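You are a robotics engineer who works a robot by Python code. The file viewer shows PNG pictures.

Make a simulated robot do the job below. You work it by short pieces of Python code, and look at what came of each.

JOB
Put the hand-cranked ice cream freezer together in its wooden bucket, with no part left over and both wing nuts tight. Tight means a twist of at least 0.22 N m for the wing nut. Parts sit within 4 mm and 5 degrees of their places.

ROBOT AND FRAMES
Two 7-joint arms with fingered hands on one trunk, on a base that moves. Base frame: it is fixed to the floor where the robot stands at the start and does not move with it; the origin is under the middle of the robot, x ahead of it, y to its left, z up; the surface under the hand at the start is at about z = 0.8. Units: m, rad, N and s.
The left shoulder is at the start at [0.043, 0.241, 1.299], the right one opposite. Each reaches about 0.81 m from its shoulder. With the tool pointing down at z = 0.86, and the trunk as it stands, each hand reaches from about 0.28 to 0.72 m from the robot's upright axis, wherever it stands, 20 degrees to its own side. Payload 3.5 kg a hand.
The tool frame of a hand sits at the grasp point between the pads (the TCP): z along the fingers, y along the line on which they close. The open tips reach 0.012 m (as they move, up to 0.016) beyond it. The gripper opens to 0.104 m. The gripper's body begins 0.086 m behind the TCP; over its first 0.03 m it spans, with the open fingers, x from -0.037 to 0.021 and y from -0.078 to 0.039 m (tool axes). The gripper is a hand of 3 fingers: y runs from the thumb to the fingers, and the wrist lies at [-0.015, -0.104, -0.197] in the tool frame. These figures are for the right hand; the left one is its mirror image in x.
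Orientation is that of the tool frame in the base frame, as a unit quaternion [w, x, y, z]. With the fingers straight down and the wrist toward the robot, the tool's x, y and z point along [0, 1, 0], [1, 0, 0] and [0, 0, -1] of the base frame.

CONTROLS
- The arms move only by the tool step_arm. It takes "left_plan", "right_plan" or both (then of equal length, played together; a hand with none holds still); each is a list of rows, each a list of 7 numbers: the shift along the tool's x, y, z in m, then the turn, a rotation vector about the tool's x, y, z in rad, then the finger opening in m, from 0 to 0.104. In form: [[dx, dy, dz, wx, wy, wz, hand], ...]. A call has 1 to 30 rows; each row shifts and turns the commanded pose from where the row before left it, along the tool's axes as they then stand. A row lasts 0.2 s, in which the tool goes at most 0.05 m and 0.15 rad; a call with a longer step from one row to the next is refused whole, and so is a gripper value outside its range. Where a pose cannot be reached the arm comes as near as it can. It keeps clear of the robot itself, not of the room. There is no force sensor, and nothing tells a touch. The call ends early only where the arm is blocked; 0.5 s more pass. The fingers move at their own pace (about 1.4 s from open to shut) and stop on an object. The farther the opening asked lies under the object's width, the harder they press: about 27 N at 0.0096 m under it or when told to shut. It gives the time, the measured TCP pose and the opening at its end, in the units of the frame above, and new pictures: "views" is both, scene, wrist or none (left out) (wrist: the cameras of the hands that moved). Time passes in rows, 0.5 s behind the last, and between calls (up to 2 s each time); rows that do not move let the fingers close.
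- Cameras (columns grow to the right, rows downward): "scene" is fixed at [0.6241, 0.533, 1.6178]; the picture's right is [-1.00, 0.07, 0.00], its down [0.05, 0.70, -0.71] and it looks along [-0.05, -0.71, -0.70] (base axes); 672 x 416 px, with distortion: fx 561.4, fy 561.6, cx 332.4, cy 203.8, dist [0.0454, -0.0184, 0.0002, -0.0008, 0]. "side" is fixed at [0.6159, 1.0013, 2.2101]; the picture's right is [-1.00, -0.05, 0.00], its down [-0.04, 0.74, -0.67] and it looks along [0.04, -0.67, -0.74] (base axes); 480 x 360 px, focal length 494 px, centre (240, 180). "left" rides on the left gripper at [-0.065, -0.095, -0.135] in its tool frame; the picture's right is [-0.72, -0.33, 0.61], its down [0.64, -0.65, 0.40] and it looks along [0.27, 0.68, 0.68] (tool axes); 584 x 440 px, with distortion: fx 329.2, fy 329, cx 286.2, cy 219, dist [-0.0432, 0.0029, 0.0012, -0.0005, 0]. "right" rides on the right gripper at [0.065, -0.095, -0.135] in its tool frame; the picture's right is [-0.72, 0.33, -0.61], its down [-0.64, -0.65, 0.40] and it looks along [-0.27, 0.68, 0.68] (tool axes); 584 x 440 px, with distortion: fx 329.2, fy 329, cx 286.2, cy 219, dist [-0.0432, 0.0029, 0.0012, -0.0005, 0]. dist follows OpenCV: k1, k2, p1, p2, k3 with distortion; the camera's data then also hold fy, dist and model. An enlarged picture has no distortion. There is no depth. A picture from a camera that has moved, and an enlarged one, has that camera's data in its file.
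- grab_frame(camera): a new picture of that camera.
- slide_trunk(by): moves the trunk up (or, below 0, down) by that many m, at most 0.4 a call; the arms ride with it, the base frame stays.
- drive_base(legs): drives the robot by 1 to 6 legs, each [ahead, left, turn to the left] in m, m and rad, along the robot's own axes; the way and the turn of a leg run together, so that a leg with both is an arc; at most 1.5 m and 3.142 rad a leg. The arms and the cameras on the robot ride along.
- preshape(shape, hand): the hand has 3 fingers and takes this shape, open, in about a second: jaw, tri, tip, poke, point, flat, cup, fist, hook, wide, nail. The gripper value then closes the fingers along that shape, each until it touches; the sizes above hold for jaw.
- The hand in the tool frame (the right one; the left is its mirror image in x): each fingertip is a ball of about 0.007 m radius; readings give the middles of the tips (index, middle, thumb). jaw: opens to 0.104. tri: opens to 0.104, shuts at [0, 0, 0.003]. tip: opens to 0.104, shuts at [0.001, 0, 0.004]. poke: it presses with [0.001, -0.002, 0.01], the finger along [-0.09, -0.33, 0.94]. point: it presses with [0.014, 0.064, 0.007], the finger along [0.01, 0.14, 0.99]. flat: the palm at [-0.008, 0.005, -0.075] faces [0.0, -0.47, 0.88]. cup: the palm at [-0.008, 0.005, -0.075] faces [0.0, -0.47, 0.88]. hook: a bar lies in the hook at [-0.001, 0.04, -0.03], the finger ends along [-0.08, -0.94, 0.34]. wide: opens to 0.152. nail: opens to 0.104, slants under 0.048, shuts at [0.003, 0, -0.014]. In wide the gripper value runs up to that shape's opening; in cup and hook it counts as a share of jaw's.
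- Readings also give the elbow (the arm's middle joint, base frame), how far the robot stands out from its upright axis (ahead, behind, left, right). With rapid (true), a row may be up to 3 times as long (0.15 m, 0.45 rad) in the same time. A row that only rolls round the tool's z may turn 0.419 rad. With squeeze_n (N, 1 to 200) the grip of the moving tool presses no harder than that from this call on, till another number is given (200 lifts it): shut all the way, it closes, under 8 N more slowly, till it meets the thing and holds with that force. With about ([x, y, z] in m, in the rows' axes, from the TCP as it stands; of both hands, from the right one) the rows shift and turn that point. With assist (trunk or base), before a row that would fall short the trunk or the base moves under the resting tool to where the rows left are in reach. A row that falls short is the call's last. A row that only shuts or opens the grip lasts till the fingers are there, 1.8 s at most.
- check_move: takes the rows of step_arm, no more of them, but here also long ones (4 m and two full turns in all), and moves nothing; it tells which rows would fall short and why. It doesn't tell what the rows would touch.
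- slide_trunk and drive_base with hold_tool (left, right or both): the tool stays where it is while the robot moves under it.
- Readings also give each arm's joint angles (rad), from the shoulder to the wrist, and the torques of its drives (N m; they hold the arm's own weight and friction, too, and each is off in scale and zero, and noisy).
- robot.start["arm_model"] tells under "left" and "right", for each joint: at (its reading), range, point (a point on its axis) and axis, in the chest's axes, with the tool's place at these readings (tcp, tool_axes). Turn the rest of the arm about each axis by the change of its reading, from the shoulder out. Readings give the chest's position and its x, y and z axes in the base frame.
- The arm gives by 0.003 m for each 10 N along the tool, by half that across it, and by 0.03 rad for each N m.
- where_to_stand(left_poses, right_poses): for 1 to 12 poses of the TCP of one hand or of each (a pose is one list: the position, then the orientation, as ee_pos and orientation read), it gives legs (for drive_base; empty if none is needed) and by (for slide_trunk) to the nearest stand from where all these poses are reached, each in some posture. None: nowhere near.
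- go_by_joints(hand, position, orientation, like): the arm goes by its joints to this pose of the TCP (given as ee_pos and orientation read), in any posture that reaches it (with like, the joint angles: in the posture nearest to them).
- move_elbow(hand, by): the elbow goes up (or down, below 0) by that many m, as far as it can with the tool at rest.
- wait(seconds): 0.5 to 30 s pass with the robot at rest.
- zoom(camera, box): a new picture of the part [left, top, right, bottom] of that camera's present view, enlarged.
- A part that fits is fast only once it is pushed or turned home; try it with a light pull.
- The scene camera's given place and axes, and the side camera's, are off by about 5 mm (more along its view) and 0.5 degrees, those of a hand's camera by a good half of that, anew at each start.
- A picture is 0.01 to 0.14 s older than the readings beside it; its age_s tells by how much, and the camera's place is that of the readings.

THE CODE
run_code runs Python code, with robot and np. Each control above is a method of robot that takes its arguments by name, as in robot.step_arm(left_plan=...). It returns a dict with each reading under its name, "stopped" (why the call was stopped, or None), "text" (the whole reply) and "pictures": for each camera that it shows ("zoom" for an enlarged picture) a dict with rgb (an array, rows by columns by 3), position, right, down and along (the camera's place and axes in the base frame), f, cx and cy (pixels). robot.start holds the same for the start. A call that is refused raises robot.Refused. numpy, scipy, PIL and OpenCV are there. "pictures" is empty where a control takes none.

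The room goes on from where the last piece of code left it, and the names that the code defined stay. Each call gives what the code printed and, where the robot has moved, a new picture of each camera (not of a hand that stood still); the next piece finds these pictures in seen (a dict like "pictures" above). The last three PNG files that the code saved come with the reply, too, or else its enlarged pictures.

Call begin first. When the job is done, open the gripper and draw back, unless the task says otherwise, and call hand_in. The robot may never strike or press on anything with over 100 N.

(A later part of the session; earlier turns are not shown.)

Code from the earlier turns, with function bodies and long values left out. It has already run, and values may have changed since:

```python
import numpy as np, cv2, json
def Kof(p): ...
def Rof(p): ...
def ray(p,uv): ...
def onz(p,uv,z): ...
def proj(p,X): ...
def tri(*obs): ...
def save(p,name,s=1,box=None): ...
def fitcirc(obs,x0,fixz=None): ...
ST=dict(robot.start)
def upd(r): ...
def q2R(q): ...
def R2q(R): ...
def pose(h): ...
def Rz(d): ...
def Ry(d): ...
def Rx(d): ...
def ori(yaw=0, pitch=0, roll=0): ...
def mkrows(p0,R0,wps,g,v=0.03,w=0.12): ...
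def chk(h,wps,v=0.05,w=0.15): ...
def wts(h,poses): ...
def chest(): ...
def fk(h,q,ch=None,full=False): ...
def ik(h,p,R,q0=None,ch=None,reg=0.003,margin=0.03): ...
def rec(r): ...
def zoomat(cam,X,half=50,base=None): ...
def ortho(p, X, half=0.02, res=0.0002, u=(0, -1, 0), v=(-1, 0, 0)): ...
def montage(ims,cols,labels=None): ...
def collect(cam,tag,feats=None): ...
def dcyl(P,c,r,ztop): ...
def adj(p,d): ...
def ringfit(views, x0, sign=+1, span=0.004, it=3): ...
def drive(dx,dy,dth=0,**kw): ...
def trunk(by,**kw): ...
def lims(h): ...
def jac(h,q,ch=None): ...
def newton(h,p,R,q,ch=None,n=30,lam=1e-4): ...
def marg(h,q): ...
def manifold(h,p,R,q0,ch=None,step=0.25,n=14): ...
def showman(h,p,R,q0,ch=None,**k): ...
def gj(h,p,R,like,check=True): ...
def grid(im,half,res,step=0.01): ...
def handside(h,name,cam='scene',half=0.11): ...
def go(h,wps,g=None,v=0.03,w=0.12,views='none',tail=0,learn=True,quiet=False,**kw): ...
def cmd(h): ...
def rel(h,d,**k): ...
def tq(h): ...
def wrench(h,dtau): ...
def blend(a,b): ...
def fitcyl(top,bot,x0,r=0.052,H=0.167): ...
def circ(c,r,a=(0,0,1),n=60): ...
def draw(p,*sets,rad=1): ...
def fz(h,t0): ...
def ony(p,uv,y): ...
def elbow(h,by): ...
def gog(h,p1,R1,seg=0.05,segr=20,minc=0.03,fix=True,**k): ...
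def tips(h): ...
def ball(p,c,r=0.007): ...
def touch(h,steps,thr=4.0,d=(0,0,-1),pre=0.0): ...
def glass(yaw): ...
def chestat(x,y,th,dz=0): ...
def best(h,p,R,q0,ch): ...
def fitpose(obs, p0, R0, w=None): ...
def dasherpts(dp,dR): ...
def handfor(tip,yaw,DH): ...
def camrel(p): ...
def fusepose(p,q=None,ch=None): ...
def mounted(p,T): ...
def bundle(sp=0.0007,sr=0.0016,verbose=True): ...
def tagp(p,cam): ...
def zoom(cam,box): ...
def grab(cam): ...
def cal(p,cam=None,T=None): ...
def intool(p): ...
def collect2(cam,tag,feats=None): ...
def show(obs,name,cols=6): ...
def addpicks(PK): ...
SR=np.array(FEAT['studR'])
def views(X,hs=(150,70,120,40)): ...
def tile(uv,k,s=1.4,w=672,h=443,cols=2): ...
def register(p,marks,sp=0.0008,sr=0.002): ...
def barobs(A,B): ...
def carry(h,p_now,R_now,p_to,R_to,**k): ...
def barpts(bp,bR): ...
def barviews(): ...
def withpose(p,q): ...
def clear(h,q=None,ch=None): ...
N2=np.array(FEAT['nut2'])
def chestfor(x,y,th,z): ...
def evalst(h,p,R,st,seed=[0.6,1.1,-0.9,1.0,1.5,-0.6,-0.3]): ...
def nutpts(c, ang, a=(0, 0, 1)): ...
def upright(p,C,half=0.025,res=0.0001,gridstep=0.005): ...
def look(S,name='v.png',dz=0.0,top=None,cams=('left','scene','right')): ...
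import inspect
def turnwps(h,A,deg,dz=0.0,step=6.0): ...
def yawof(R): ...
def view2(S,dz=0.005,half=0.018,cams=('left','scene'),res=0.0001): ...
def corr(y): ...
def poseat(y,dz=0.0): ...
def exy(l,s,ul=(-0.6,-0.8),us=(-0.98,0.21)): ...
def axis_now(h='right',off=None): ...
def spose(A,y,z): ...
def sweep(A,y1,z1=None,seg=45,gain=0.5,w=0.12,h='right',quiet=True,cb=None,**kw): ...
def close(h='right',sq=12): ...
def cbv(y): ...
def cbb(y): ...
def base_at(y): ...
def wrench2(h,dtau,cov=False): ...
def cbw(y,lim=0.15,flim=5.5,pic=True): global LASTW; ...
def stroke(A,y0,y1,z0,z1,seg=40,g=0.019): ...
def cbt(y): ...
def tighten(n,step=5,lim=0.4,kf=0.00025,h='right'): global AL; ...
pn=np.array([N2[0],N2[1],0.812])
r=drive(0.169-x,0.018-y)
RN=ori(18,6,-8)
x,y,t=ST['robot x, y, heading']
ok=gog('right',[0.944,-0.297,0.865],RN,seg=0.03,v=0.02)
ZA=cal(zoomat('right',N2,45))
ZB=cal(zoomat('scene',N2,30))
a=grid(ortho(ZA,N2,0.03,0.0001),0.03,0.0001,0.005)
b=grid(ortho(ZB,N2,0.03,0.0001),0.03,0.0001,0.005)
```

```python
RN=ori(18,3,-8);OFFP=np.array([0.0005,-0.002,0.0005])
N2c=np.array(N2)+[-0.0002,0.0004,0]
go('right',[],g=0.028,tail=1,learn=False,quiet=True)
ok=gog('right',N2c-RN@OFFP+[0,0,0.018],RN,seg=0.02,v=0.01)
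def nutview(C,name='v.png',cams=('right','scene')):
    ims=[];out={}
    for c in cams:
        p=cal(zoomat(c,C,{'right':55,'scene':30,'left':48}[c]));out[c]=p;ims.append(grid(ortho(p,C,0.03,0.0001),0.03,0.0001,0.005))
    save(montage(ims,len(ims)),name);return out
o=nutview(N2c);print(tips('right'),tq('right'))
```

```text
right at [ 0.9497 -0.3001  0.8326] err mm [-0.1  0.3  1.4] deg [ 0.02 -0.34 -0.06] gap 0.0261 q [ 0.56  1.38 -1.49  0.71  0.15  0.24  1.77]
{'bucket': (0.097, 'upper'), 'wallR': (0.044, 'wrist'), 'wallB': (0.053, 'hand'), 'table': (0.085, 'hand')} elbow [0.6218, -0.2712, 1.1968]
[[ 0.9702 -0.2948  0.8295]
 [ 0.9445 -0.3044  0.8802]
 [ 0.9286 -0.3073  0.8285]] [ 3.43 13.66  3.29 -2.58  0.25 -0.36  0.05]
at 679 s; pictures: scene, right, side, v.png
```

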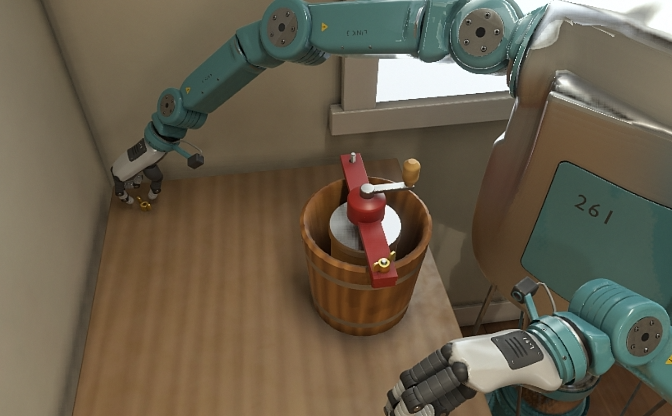

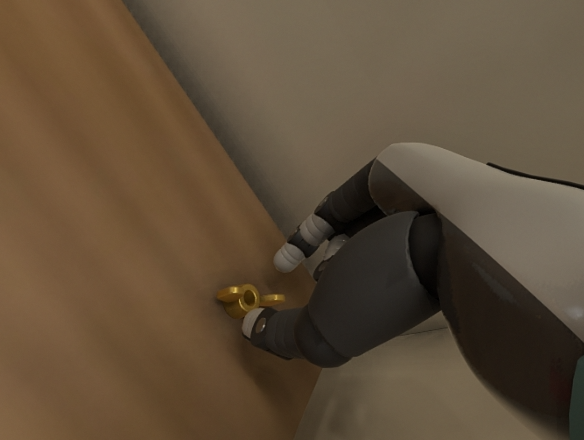

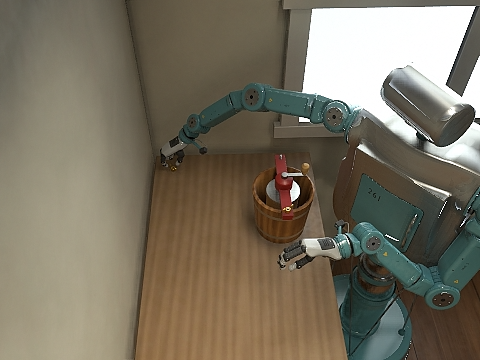

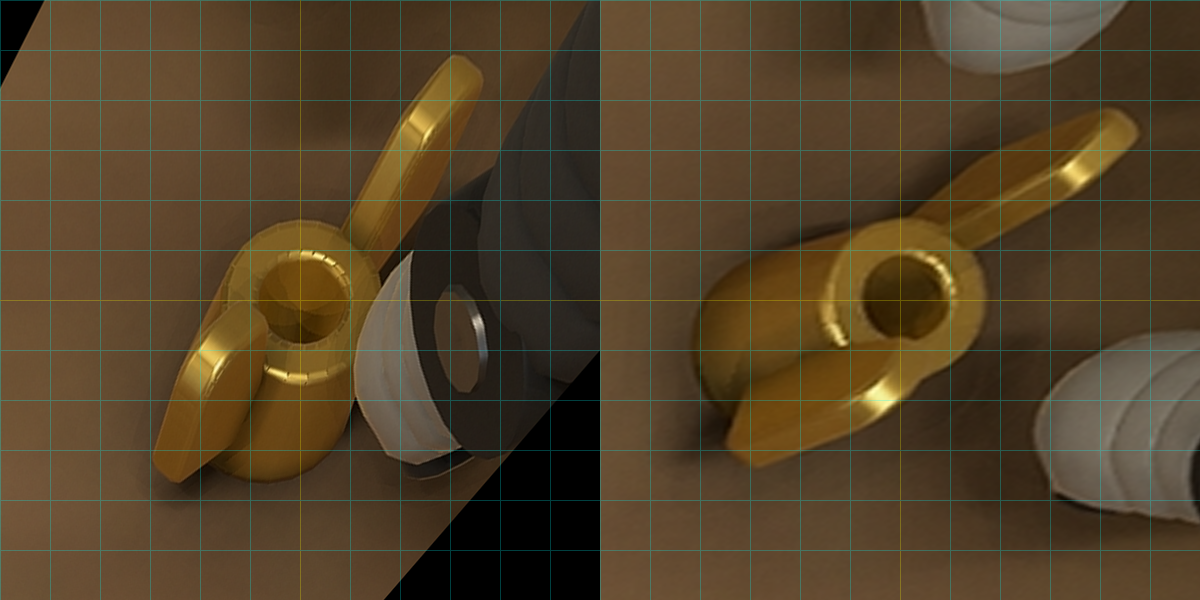

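```python
go('right',[(N2c-RN@OFFP+[0,0,0.006],RN)],v=0.006)
hit=touch('right',[0.002,0.002,0.0015],thr=4)
print(hit,tips('right'),clear('right'),ST['right_joint angles'])
o=nutview(N2c)
p=o['right'];uv=proj(p,N2c);q=intool(grab('right'));print(proj(q,OFFP),proj(cal(grab('right')),N2c))
```

```text
right at [ 0.9496 -0.3019  0.8185] err mm [-0.2 -1.5 -0.7] deg [ 0.03 -0.33  0.01] gap 0.0261 q [ 0.53  1.32 -1.46  0.62  0.17  0.27  1.74]
[ 0.9497 -0.3007  0.817 ] [ 0.95   -0.3001  0.8172] [0.2 0.  0.7] 0.0261
[ 0.9497 -0.3007  0.815 ] [ 0.9499 -0.3011  0.8163] [ 3.3 -0.4 -2.9] 0.0261
[ 0.9497 -0.3007  0.8135] [ 0.9482 -0.3006  0.8135] [ 1.  -0.3  0.1] 0.0261
False [[ 0.9687 -0.2952  0.8104]
 [ 0.9429 -0.3049  0.8611]
 [ 0.9271 -0.3079  0.8094]] {'bucket': (0.083, 'elbow'), 'wallR': (0.044, 'wrist'), 'wallB': (0.054, 'hand'), 'table': (0.067, 'hand')} [0.515, 1.297, -1.45, 0.593, 0.183, 0.276, 1.726]
[273.4366 290.373 ] [272.3203 288.5705]
at 681 s; pictures: scene, right, side, v.png
```

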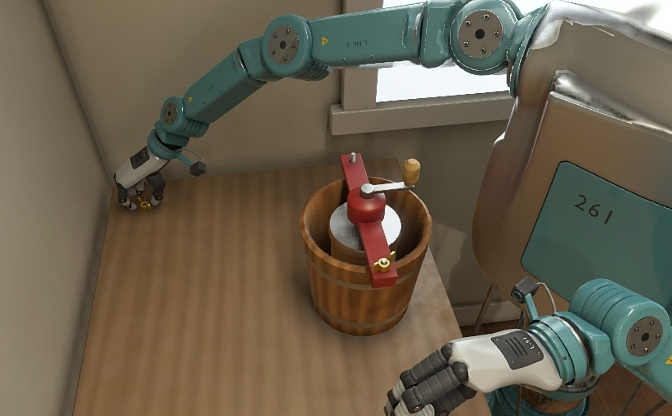

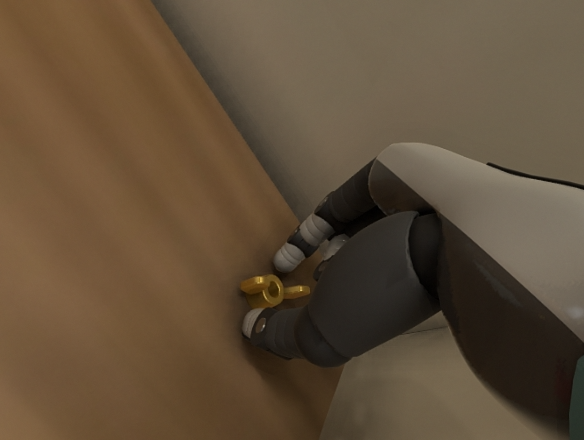

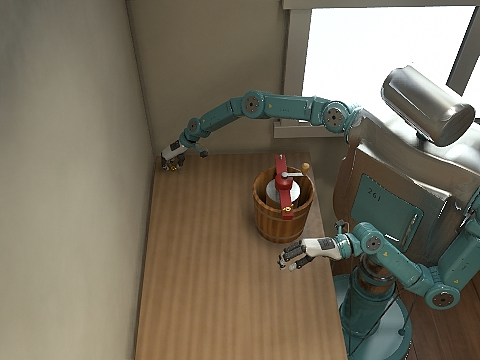

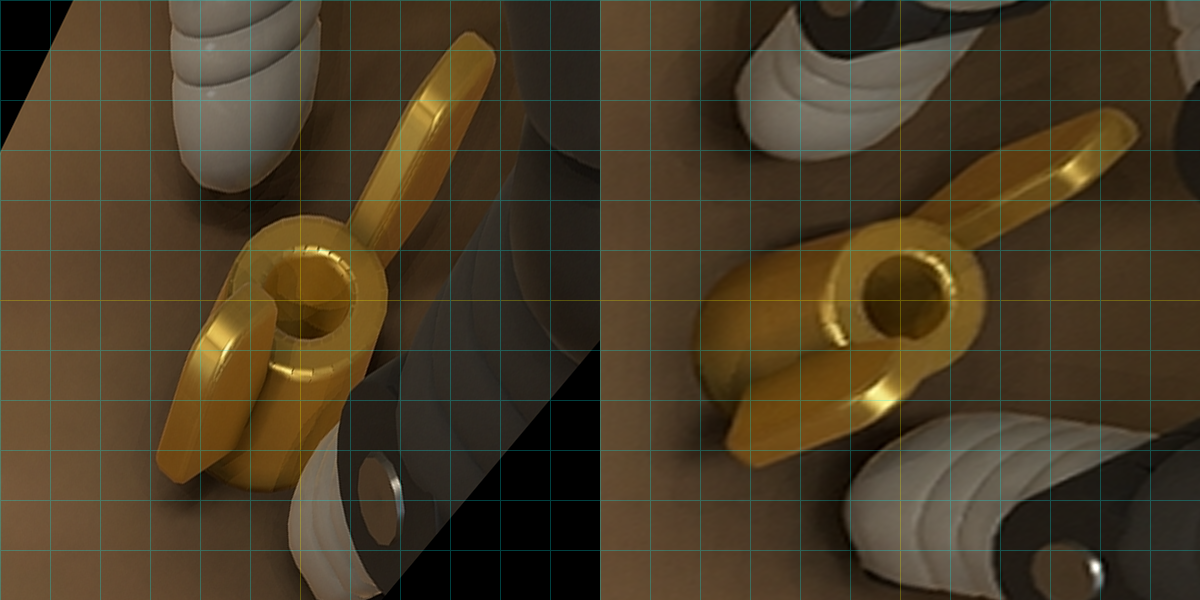

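```python
rel('right',[0.0002,-0.0003,-0.0008],v=0.002,learn=False)
close(sq=6)
ZA=intool(zoom('right',[213,245,333,335]))
rel('right',[0,0,0.024],v=0.008,learn=False)
ZB=intool(zoom('right',[213,245,333,335]));ZC=cal(zoomat('scene',pose('right')[0],22))
save(montage([ZA['rgb'],ZB['rgb'],ZC['rgb']],3),'v.png');print(ST['right_fingertips'])
```

```text
right at [ 0.9487 -0.3009  0.8135] err mm [-1.2  0.1  0.8] deg [ 0.02 -0.26  0.01] gap 0.0268 q [ 0.52  1.29 -1.46  0.58  0.18  0.28  1.74]
closed gap 0.0068 tq [ 4.06 12.98  2.55 -2.59  0.21 -0.17  0.11] [[0.001, 0.0093, 0.0057], [-0.0085, -0.0036, -0.0585], [-0.0001, -0.0162, 0.0038]]
right at [ 0.948  -0.3018  0.8356] err mm [-1.9 -0.8 -1.1] deg [ 0.11 -0.34 -0.05] gap 0.0067 q [ 0.55  1.4  -1.48  0.73  0.15  0.23  1.77]
[[0.001, 0.0093, 0.0057], [-0.0085, -0.0036, -0.0585], [-0.0001, -0.0162, 0.0038]]
at 686 s; pictures: scene, right, side
```

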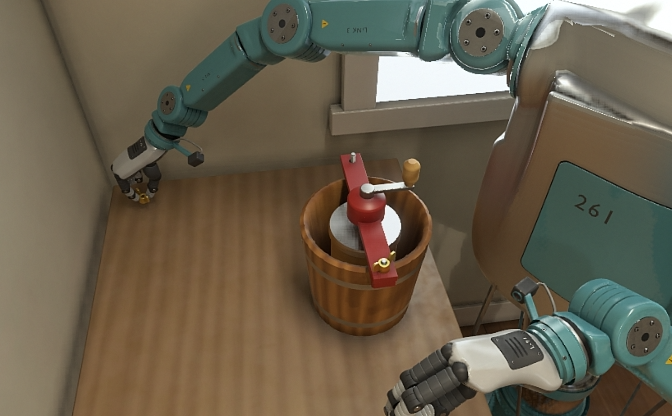

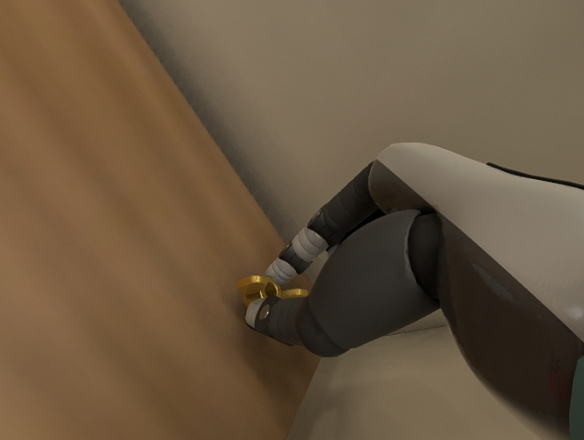

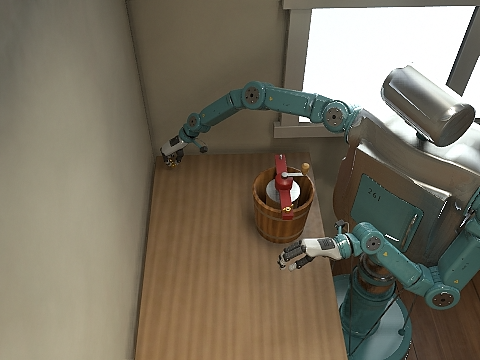

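```python
save(montage([ZA['rgb'],ZB['rgb'],ZC['rgb']],2),'v.png')
```

```text
at 686 s; pictures: v.png
```

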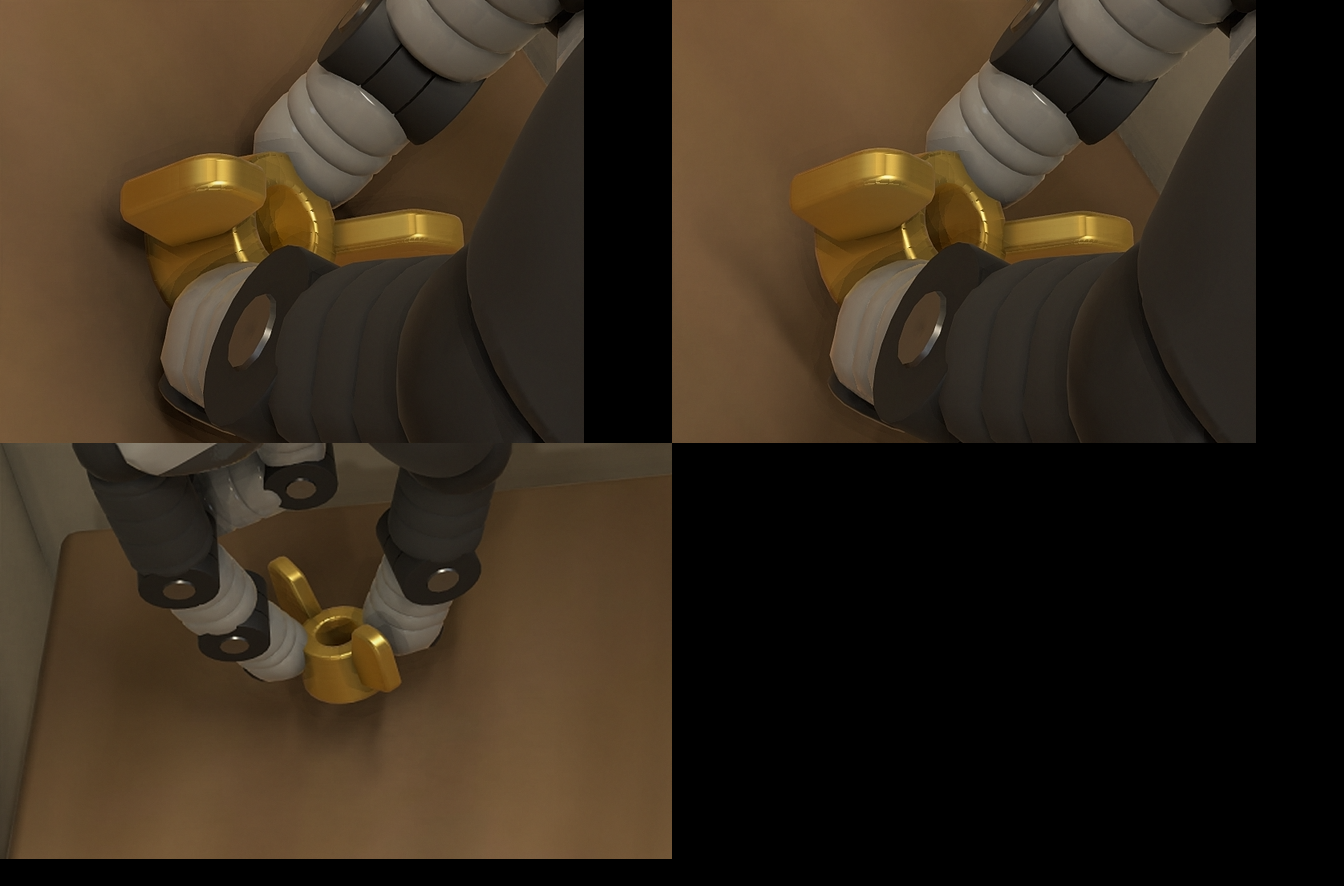

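```python
ok=gog('right',[0.93,-0.24,0.93],RN,seg=0.03,v=0.015)
if ok: trunk(0.125);print(clear('right'),ST['right_joint angles'])
QL={148:[1.2,0.4,-0.9,0.7,1.5,-1.95,-2.2],120:[0.95,0.58,-0.73,0.92,1.55,-1.74,-1.77],75:[0.63,0.81,-0.57,1.45,1.48,-1.24,-0.93],44:[0.71,1.06,-0.84,1.8,1.2,-0.9,-0.03],30:[0.4,0.86,-0.49,1.83,0.84,-1.05,0.17],-15:[0.37,0.61,-0.48,1.94,0.18,-1.52,0.96],-60:[0.5,0.31,-0.49,1.72,-0.22,-1.99,1.45]}
SR=np.array(SR)+[-0.001,-0.0004,0];AR=SR[:2].copy()
for phi in (0,-10,-20,-25,-30,-35):
    b=AR+(Rz(phi)@np.array([0.0096-0.5195,0.2589-0.0515,0]))[:2];ch=chestfor(b[0],b[1],8.6+phi,1.40);out=[]
    for y,q in QL.items():
        p,R=spose(AR,y+phi,1.03);q,e=newton('right',p,R,q,ch);c=clear('right',q,ch);out.append((y+phi,c['wallR'][0],c['bucket'][0]))
    print(phi,b.round(3),8.6+phi,out)
```

```text
right at [ 0.9288 -0.2408  0.929 ] err mm [-1.2 -0.8 -1. ] deg [-0.03 -0.02 -0.08] gap 0.0058 q [-0.33  1.86 -0.7   1.34 -0.85 -0.05  3.03]
{'bucket': (0.124, 'upper'), 'wallR': (0.098, 'elbow'), 'wallB': (0.068, 'hand'), 'table': (0.182, 'hand')} elbow [0.6304, -0.2708, 1.3248]
chest [0.172, 0.0242, 1.4001] [0.6694, 0.7425, -0.0248] [-0.495, 0.26] R [0.9296, -0.2413, 1.0542] L [0.5281, 0.293, 1.2069] [0.48, 0.24, 0.307, 0.77]
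{'bucket': (0.243, 'cam'), 'wallR': (0.09, 'elbow'), 'wallB': (0.068, 'hand'), 'table': (0.308, 'hand')} [-0.51, 1.848, -0.541, 1.29, 0.192, -0.016, 1.988]
0 [0.03  0.031] 8.6 [(148, 0.134, 0.044), (120, 0.078, 0.044), (75, 0.013, 0.044), (44, -0.029, 0.044), (30, -0.003, 0.044), (-15, 0.055, 0.036), (-60, 0.141, 0.041)]
-10 [0.074 0.116] -1.4000000000000004 [(138, 0.137, 0.044), (110, 0.116, 0.044), (65, 0.066, 0.044), (34, 0.029, 0.044), (20, 0.059, 0.044), (-25, 0.114, 0.035), (-70, 0.192, 0.041)]
-20 [0.132 0.193] -11.4 [(128, 0.135, 0.044), (100, 0.109, 0.044), (55, 0.119, 0.044), (24, 0.091, 0.044), (10, 0.124, 0.044), (-35, 0.176, 0.037), (-80, 0.244, 0.043)]
-25 [0.165 0.227] -16.4 [(123, 0.129, 0.044), (95, 0.107, 0.044), (50, 0.124, 0.044), (19, 0.124, 0.044), (5, 0.158, 0.044), (-40, 0.208, 0.039), (-85, 0.252, 0.044)]
-30 [0.202 0.258] -21.4 [(118, 0.123, 0.044), (90, 0.105, 0.044), (45, 0.13, 0.044), (14, 0.157, 0.044), (0, 0.192, 0.044), (-45, 0.239, 0.043), (-90, 0.252, 0.043)]
-35 [0.241 0.286] -26.4 [(113, 0.118, 0.044), (85, 0.105, 0.044), (40, 0.137, 0.044), (9, 0.188, 0.044), (-5, 0.215, 0.041), (-50, 0.247, 0.043), (-95, 0.252, 0.04)]
at 694 s; pictures: scene, right, left, side
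```

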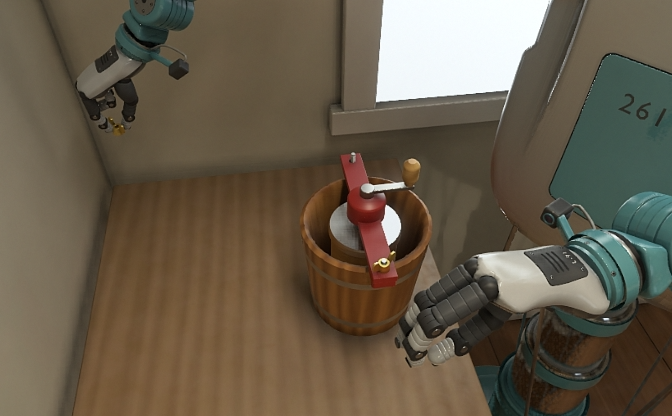

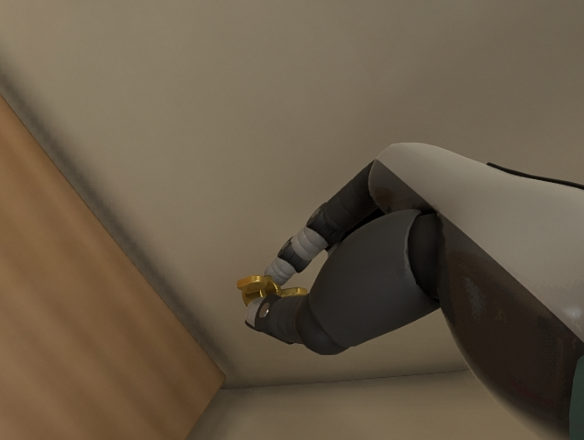

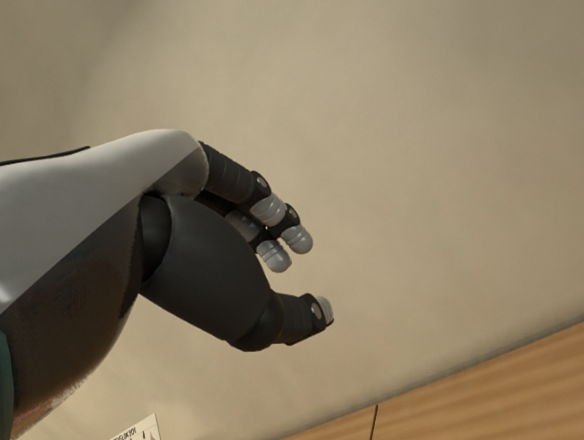

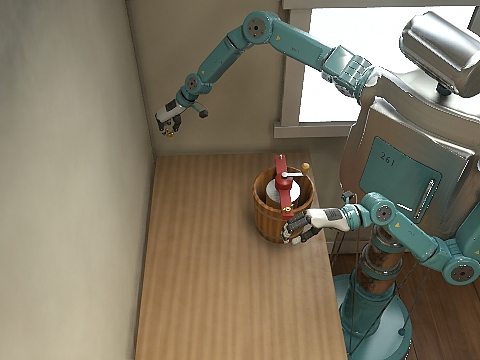

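```python
qh=[0.94,1.07,-0.74,2.13,0.89,-1.43,0.83]
RH=Rz(49-18)@RN
gj('right',[0.70,0.18,1.21],RH,qh,check=True)
print(clear('right'))
```

```text
target q [ 1.    0.98 -0.83  2.11  0.77 -1.57  0.8 ] 8.975760914703788e-08 (0.4, 4) {'bucket': (0.172, 'cam'), 'wallR': (0.061, 'elbow'), 'wallB': (0.068, 'hand'), 'table': (0.278, 'hand')}
[[ 0.929 -0.241  1.055]
 [ 0.922 -0.201  1.038]
 [ 0.903 -0.134  1.028]
 [ 0.871 -0.044  1.036]
 [ 0.825  0.051  1.072]
 [ 0.766  0.131  1.134]
 [ 0.7    0.18   1.21 ]]
{'bucket': (0.243, 'cam'), 'wallR': (0.09, 'elbow'), 'wallB': (0.068, 'hand'), 'table': (0.308, 'hand')}
at 694 s; pictures: none, as the robot has not moved
```

```python
gj('right',[0.70,0.18,1.21],RH,qh,check=False);print(ST['right_finger_gap'])
x0,y0,t0=ST['robot x, y, heading']
for st in [(0.15,0.1,47),(0.128,0.193,47),(0.128,0.193,30),(0.128,0.193,10),(0.128,0.193,-11.4)]:
    ch=chestat(*st)
    for h in('right','left'):
        P,RR,pts,ax=fk(h,ST[h+'_joint angles'],ch,True);print(st,h,P.round(2),'elb',pts[3].round(2),clear(h,None,ch))
```

```text
target q [ 1.    0.98 -0.83  2.11  0.77 -1.57  0.8 ] 8.975760914703788e-08 (0.4, 4) {'bucket': (0.172, 'cam'), 'wallR': (0.061, 'elbow'), 'wallB': (0.068, 'hand'), 'table': (0.278, 'hand')}
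[[ 0.929 -0.241  1.055]
 [ 0.922 -0.201  1.038]
 [ 0.903 -0.134  1.028]
 [ 0.871 -0.044  1.036]
 [ 0.825  0.051  1.072]
 [ 0.766  0.131  1.134]
 [ 0.7    0.18   1.21 ]]
right [0.7004, 0.1795, 1.2107] [0.984, 0.976, -0.812, 2.115, 0.763, -1.583, 0.794] [0.6508, -0.158, 1.3092]
0.0058
(0.15, 0.1, 47) right [0.68 0.25 1.21] elb [ 0.63 -0.08  1.31] {'bucket': (0.175, 'elbow'), 'wallR': (0.283, 'elbow'), 'wallB': (0.273, 'hand'), 'table': (0.431, 'elbow')}
(0.15, 0.1, 47) left [0.51 0.37 1.21] elb [0.07 0.36 1.12] {'bucket': (0.272, 'cam'), 'wallR': (0.695, 'cam'), 'wallB': (0.489, 'hand'), 'table': (0.41, 'cam')}
(0.128, 0.193, 47) right [0.66 0.35 1.21] elb [0.61 0.01 1.31] {'bucket': (0.173, 'elbow'), 'wallR': (0.378, 'elbow'), 'wallB': (0.286, 'hand'), 'table': (0.431, 'elbow')}
(0.128, 0.193, 47) left [0.49 0.46 1.21] elb [0.05 0.45 1.12] {'bucket': (0.345, 'cam'), 'wallR': (0.79, 'cam'), 'wallB': (0.503, 'hand'), 'table': (0.41, 'cam')}
(0.128, 0.193, 30) right [0.68 0.19 1.21] elb [ 0.53 -0.12  1.31] {'bucket': (0.139, 'elbow'), 'wallR': (0.252, 'elbow'), 'wallB': (0.279, 'hand'), 'table': (0.431, 'elbow')}
(0.128, 0.193, 30) left [0.55 0.35 1.21] elb [0.13 0.46 1.12] {'bucket': (0.279, 'cam'), 'wallR': (0.714, 'cam'), 'wallB': (0.453, 'hand'), 'table': (0.394, 'fore')}
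(0.128, 0.193, 10) right [ 0.65 -0.    1.21] elb [ 0.4  -0.24  1.31] {'bucket': (0.189, 'elbow'), 'wallR': (0.144, 'elbow'), 'wallB': (0.33, 'hand'), 'table': (0.431, 'elbow')}
(0.128, 0.193, 10) left [0.58 0.19 1.21] elb [0.22 0.45 1.12] {'bucket': (0.22, 'cam'), 'wallR': (0.618, 'cam'), 'wallB': (0.433, 'hand'), 'table': (0.35, 'fore')}
(0.128, 0.193, -11.4) right [ 0.54 -0.18  1.21] elb [ 0.22 -0.31  1.31] {'bucket': (0.179, 'hand'), 'wallR': (0.089, 'elbow'), 'wallB': (0.446, 'hand'), 'table': (0.464, 'hand')}
(0.128, 0.193, -11.4) left [0.55 0.03 1.21] elb [0.31 0.39 1.12] {'bucket': (0.166, 'hand'), 'wallR': (0.494, 'hand'), 'wallB': (0.461, 'hand'), 'table': (0.24, 'elbow')}
at 697 s; pictures: scene, right, side
```

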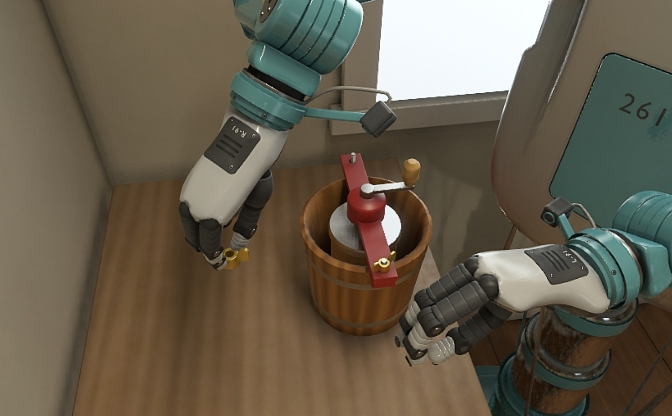

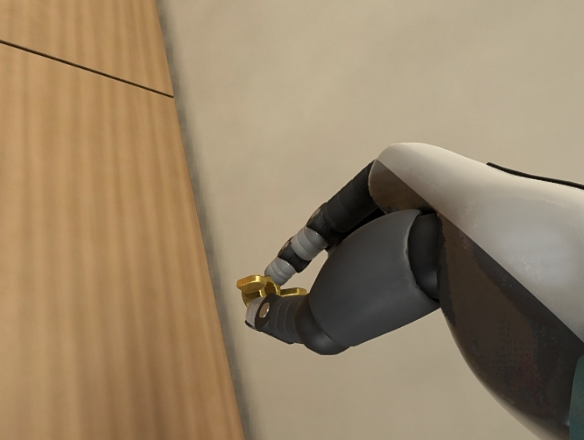

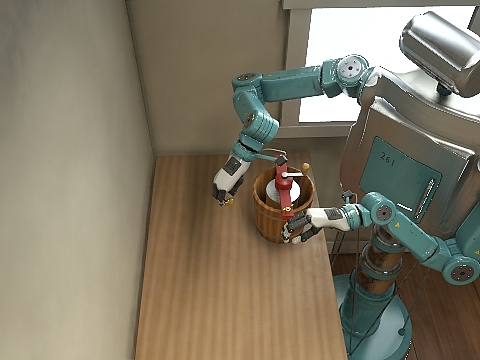

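```python
ZD=intool(zoom('right',[213,245,333,335]));P,R=pose('right')
ZC=cal(zoomat('scene',P,30));ZL=cal(zoomat('left',P,45))
save(montage([ZB['rgb'],ZD['rgb'],ZC['rgb'],ZL['rgb']],2),'v.png');print(ST['right_fingertips'],proj(grab('left'),P))
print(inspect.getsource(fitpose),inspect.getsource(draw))
```

```text
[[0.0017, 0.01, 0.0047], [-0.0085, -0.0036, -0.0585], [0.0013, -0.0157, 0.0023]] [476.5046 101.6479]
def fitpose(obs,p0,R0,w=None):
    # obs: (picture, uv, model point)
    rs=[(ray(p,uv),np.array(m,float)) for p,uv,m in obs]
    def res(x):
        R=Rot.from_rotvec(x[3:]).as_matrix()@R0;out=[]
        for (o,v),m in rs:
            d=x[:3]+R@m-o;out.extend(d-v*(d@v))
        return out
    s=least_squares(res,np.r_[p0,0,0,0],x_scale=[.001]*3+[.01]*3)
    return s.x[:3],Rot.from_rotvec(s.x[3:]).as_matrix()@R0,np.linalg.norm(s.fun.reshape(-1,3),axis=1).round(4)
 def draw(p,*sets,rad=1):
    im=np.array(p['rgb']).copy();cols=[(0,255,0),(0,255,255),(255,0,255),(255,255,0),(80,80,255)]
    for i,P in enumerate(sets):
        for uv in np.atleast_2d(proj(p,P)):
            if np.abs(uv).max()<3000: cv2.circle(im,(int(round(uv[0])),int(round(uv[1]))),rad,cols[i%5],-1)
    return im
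at 697 s; pictures: v.png
```

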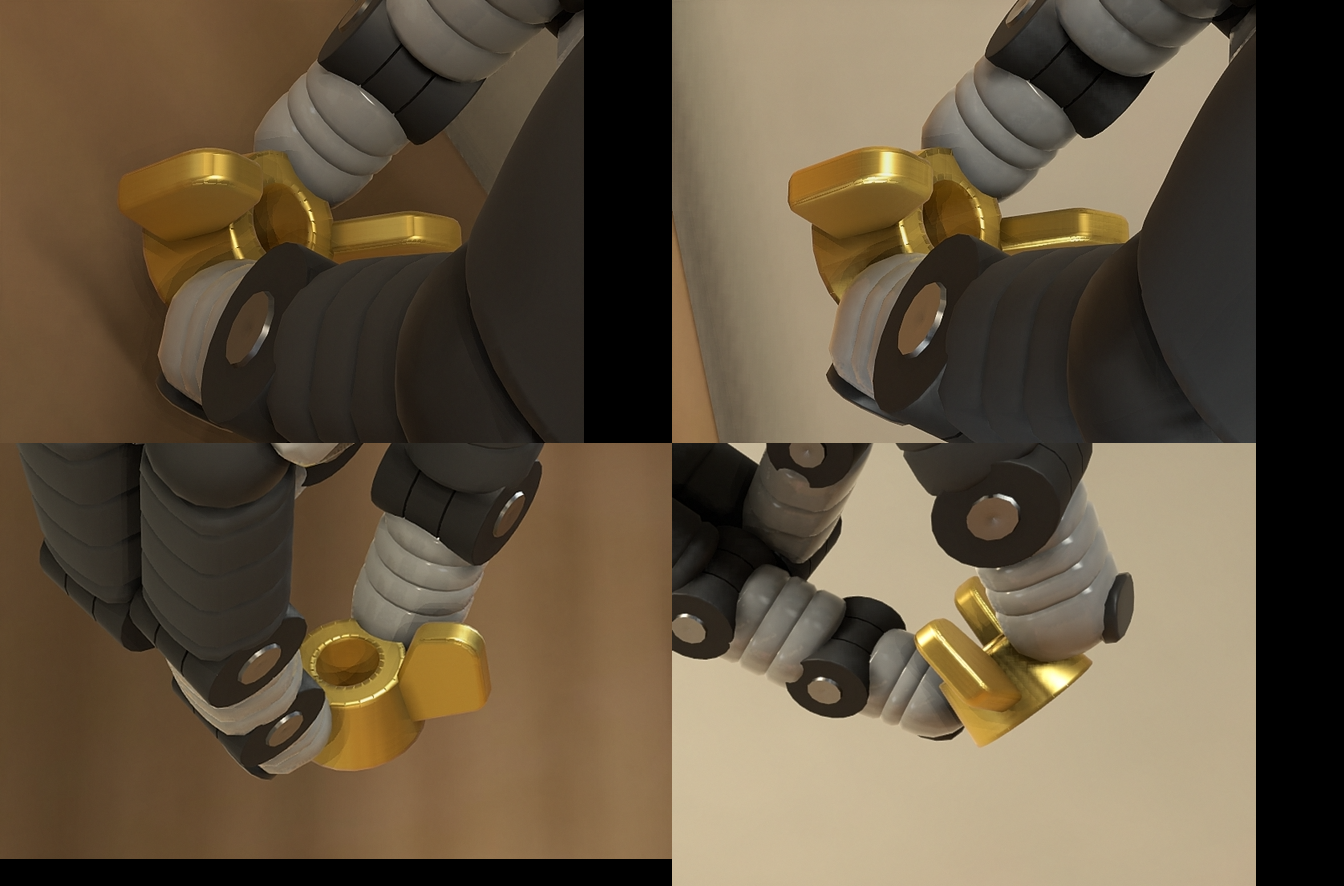

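```python
C=P+R@np.array([0.001,-0.002,0.004])
ZR=cal(zoomat('right',C,60))
ims=[]
for z in (ZL,ZC,ZR):
    im,u=upright(z,C,0.03,0.0001);ims.append(im);print(u.round(3),(C-z['position']).round(3))
save(montage(ims,3),'v.png')
```

```text
[-0.003 -1.     0.   ] [ 0.304 -0.001 -0.026]
[-0.977 -0.212  0.   ] [ 0.077 -0.354 -0.412]
[ 0.151 -0.988  0.   ] [ 0.128  0.02  -0.124]
at 697 s; pictures: v.png
```

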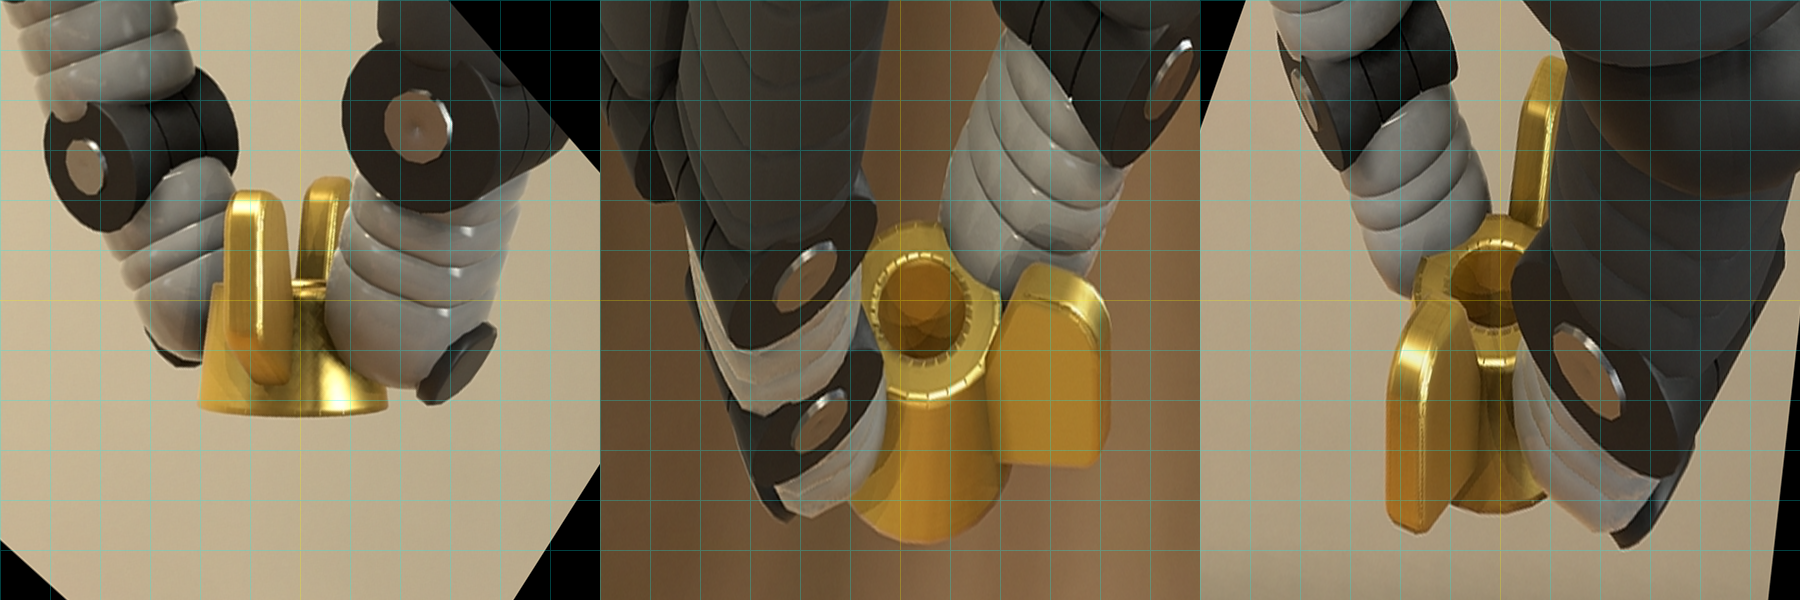

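```python
x,y,t=ST['robot x, y, heading'];r=drive(0.128-x,0.193-y);print(r['stopped'])
r=drive(0,0,-11.4-np.degrees(ST['robot x, y, heading'][2]));print(r['stopped'],ST['right_finger_gap'])
```

```text
base [0.1217, 0.188, 0.839] R [0.6552, 0.3536, 1.2108] L [0.4824, 0.4641, 1.2077] {'bucket': (0.173, 'elbow'), 'wallR': (0.383, 'elbow'), 'wallB': (0.292, 'hand'), 'table': (0.43, 'elbow')}
None
base [0.1228, 0.1897, -0.192] R [0.5341, -0.1824, 1.2105] L [0.5416, 0.0221, 1.209] {'bucket': (0.179, 'hand'), 'wallR': (0.085, 'elbow'), 'wallB': (0.45, 'hand'), 'table': (0.463, 'hand')}
None 0.0058
at 702 s; pictures: scene, right, left, side
```

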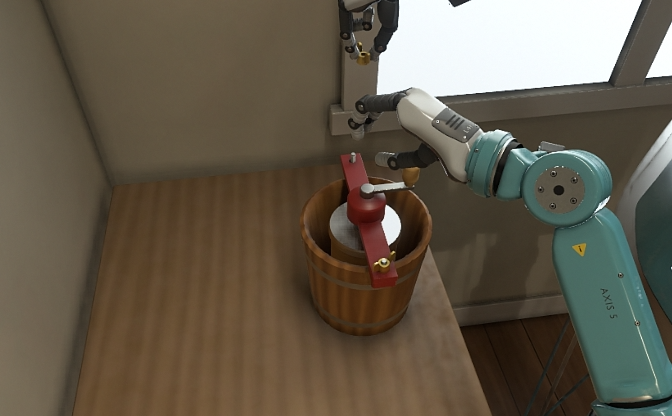

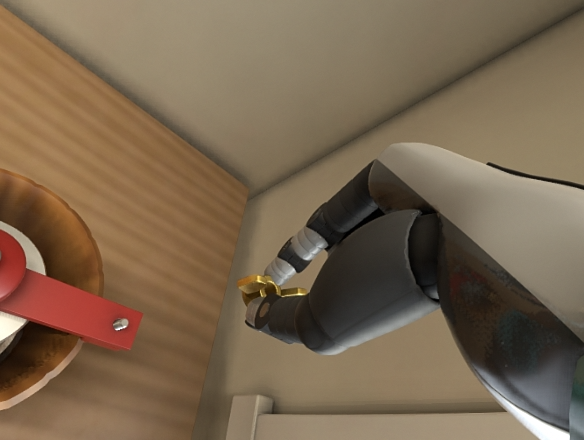

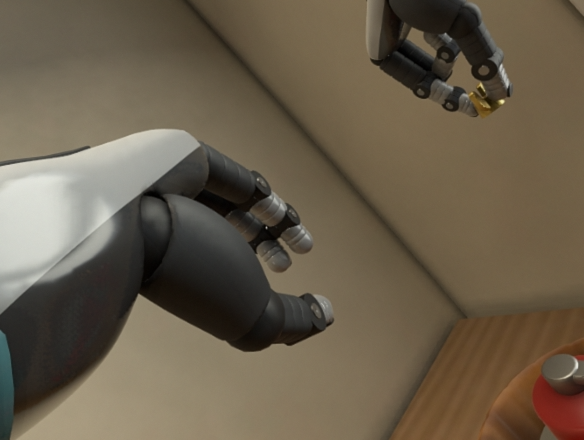

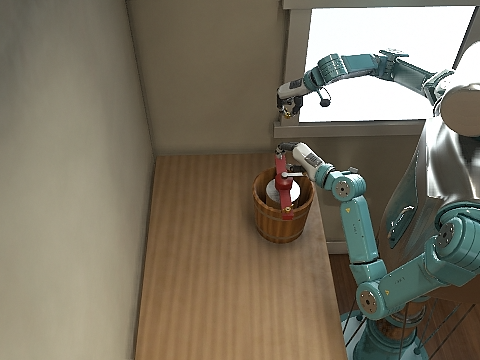

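```python
p,R=cmd('left');gog('left',[0.52,0.26,1.20],ori(-20,40),v=0.03)
o_,v_=ray(ZD,(287,213))
for yy in (-0.0015,-0.0025,-0.0035): print((o_+v_*(yy-o_[1])/v_[1]).round(4))
OFF2=o_+v_*(-0.0025-o_[1])/v_[1]
def RNy(y): return Rz(y-18)@RN
R=RNy(15);tgt=np.array([AR[0],AR[1],SR[2]+0.012+0.012])-R@OFF2
gog('right',tgt,R,seg=0.04,v=0.02)
o=look(SR,'v.png',dz=0.01,cams=('scene','right','side'))
```

```text
>> ['left hand out of reach, approached as far as the arm can: row 1 (row 1: joint 4 at its end (1 is at the shoulder); short by 0.011 m and 0.017 rad)']
left at [0.526  0.1759 1.2047] err mm [  1.7 -36.5   2.9] deg [-0.43 -0.59 -2.69] gap 0.0262 q [ 0.16  0.37 -0.76  2.51 -0.41 -1.19  0.65]
bad {'bucket': (0.226, 'hand'), 'wallR': (0.628, 'hand'), 'wallB': (0.475, 'hand'), 'table': (0.332, 'fore')}
[ 0.0016 -0.0015  0.0008]
[ 0.0023 -0.0025 -0.0007]
[ 0.003  -0.0035 -0.0021]
right at [ 0.5443 -0.1769  1.053 ] err mm [ 1.4  1.1 -0.2] deg [ 0.19 -0.26  0.07] gap 0.0058 q [ 0.68  1.02 -0.93  1.88  0.74 -0.9   0.35]
{'bucket': (0.064, 'hand'), 'wallR': (0.089, 'elbow'), 'wallB': (0.447, 'hand'), 'table': (0.307, 'hand')} elbow [0.1746, -0.3125, 1.2714]
{'scene': array([-0.99,  0.12,  0.  ]), 'right': array([-0.42, -0.91,  0.  ]), 'side': array([-1.  ,  0.06,  0.  ])}
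at 709 s; pictures: scene, right, left, side, v.png
```

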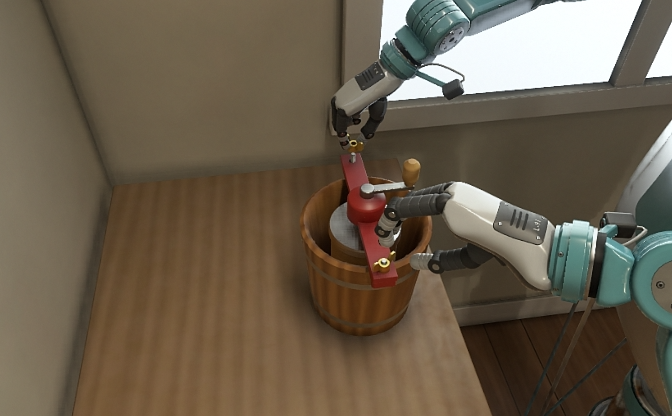

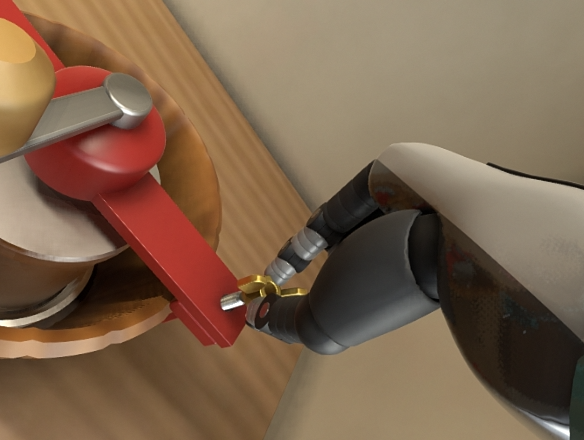

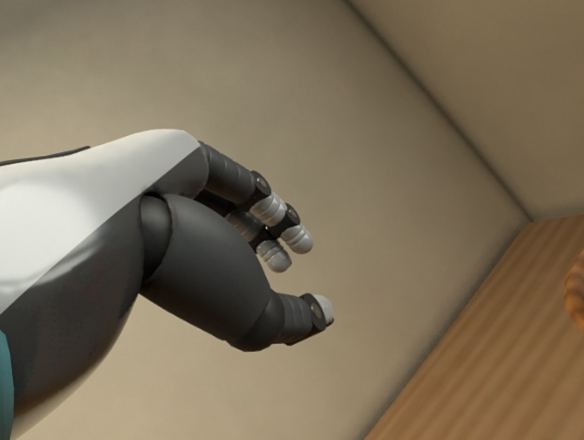

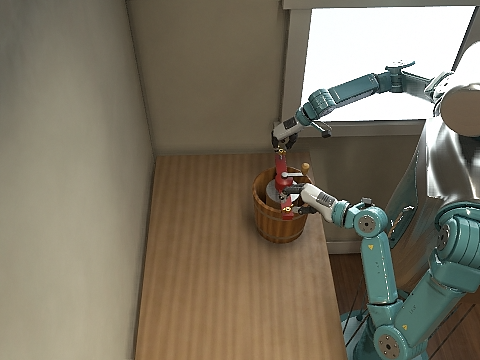

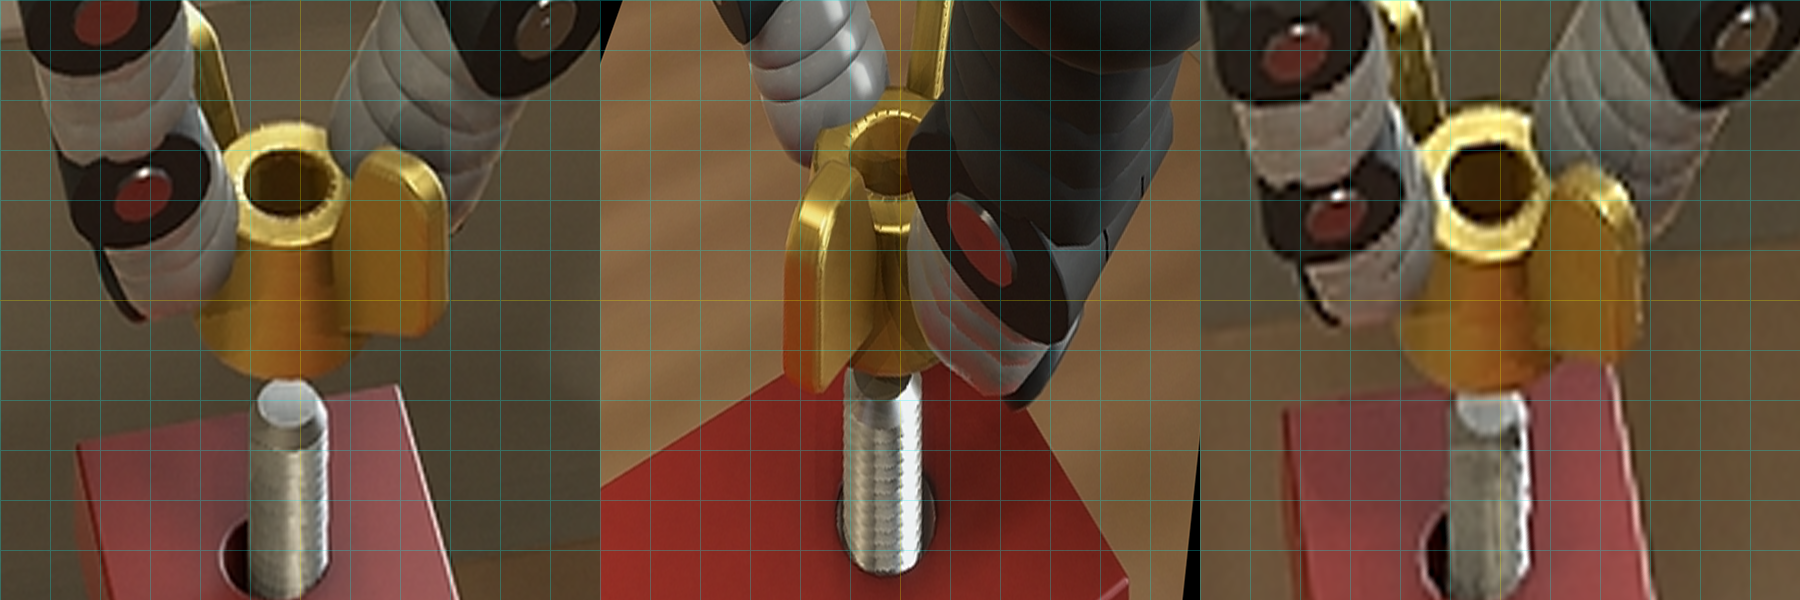

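```python
SR=SR+np.array([0.0013,0.0010,0]);AR=SR[:2].copy()
rel('right',[-0.0002,0.0013,-0.0095],v=0.004,learn=False)
o=look(SR,'v.png',dz=0.003,cams=('scene','right','side'))
```

```text
right at [ 0.5437 -0.1754  1.0431] err mm [ 0.7  1.1 -0.6] deg [ 0.   -0.24 -0.2 ] gap 0.0058 q [ 0.66  1.   -0.94  1.86  0.72 -0.88  0.36]
{'scene': array([-0.99,  0.11,  0.  ]), 'right': array([-0.42, -0.91,  0.  ]), 'side': array([-1.  ,  0.06,  0.  ])}
at 710 s; pictures: scene, right, side, v.png
```

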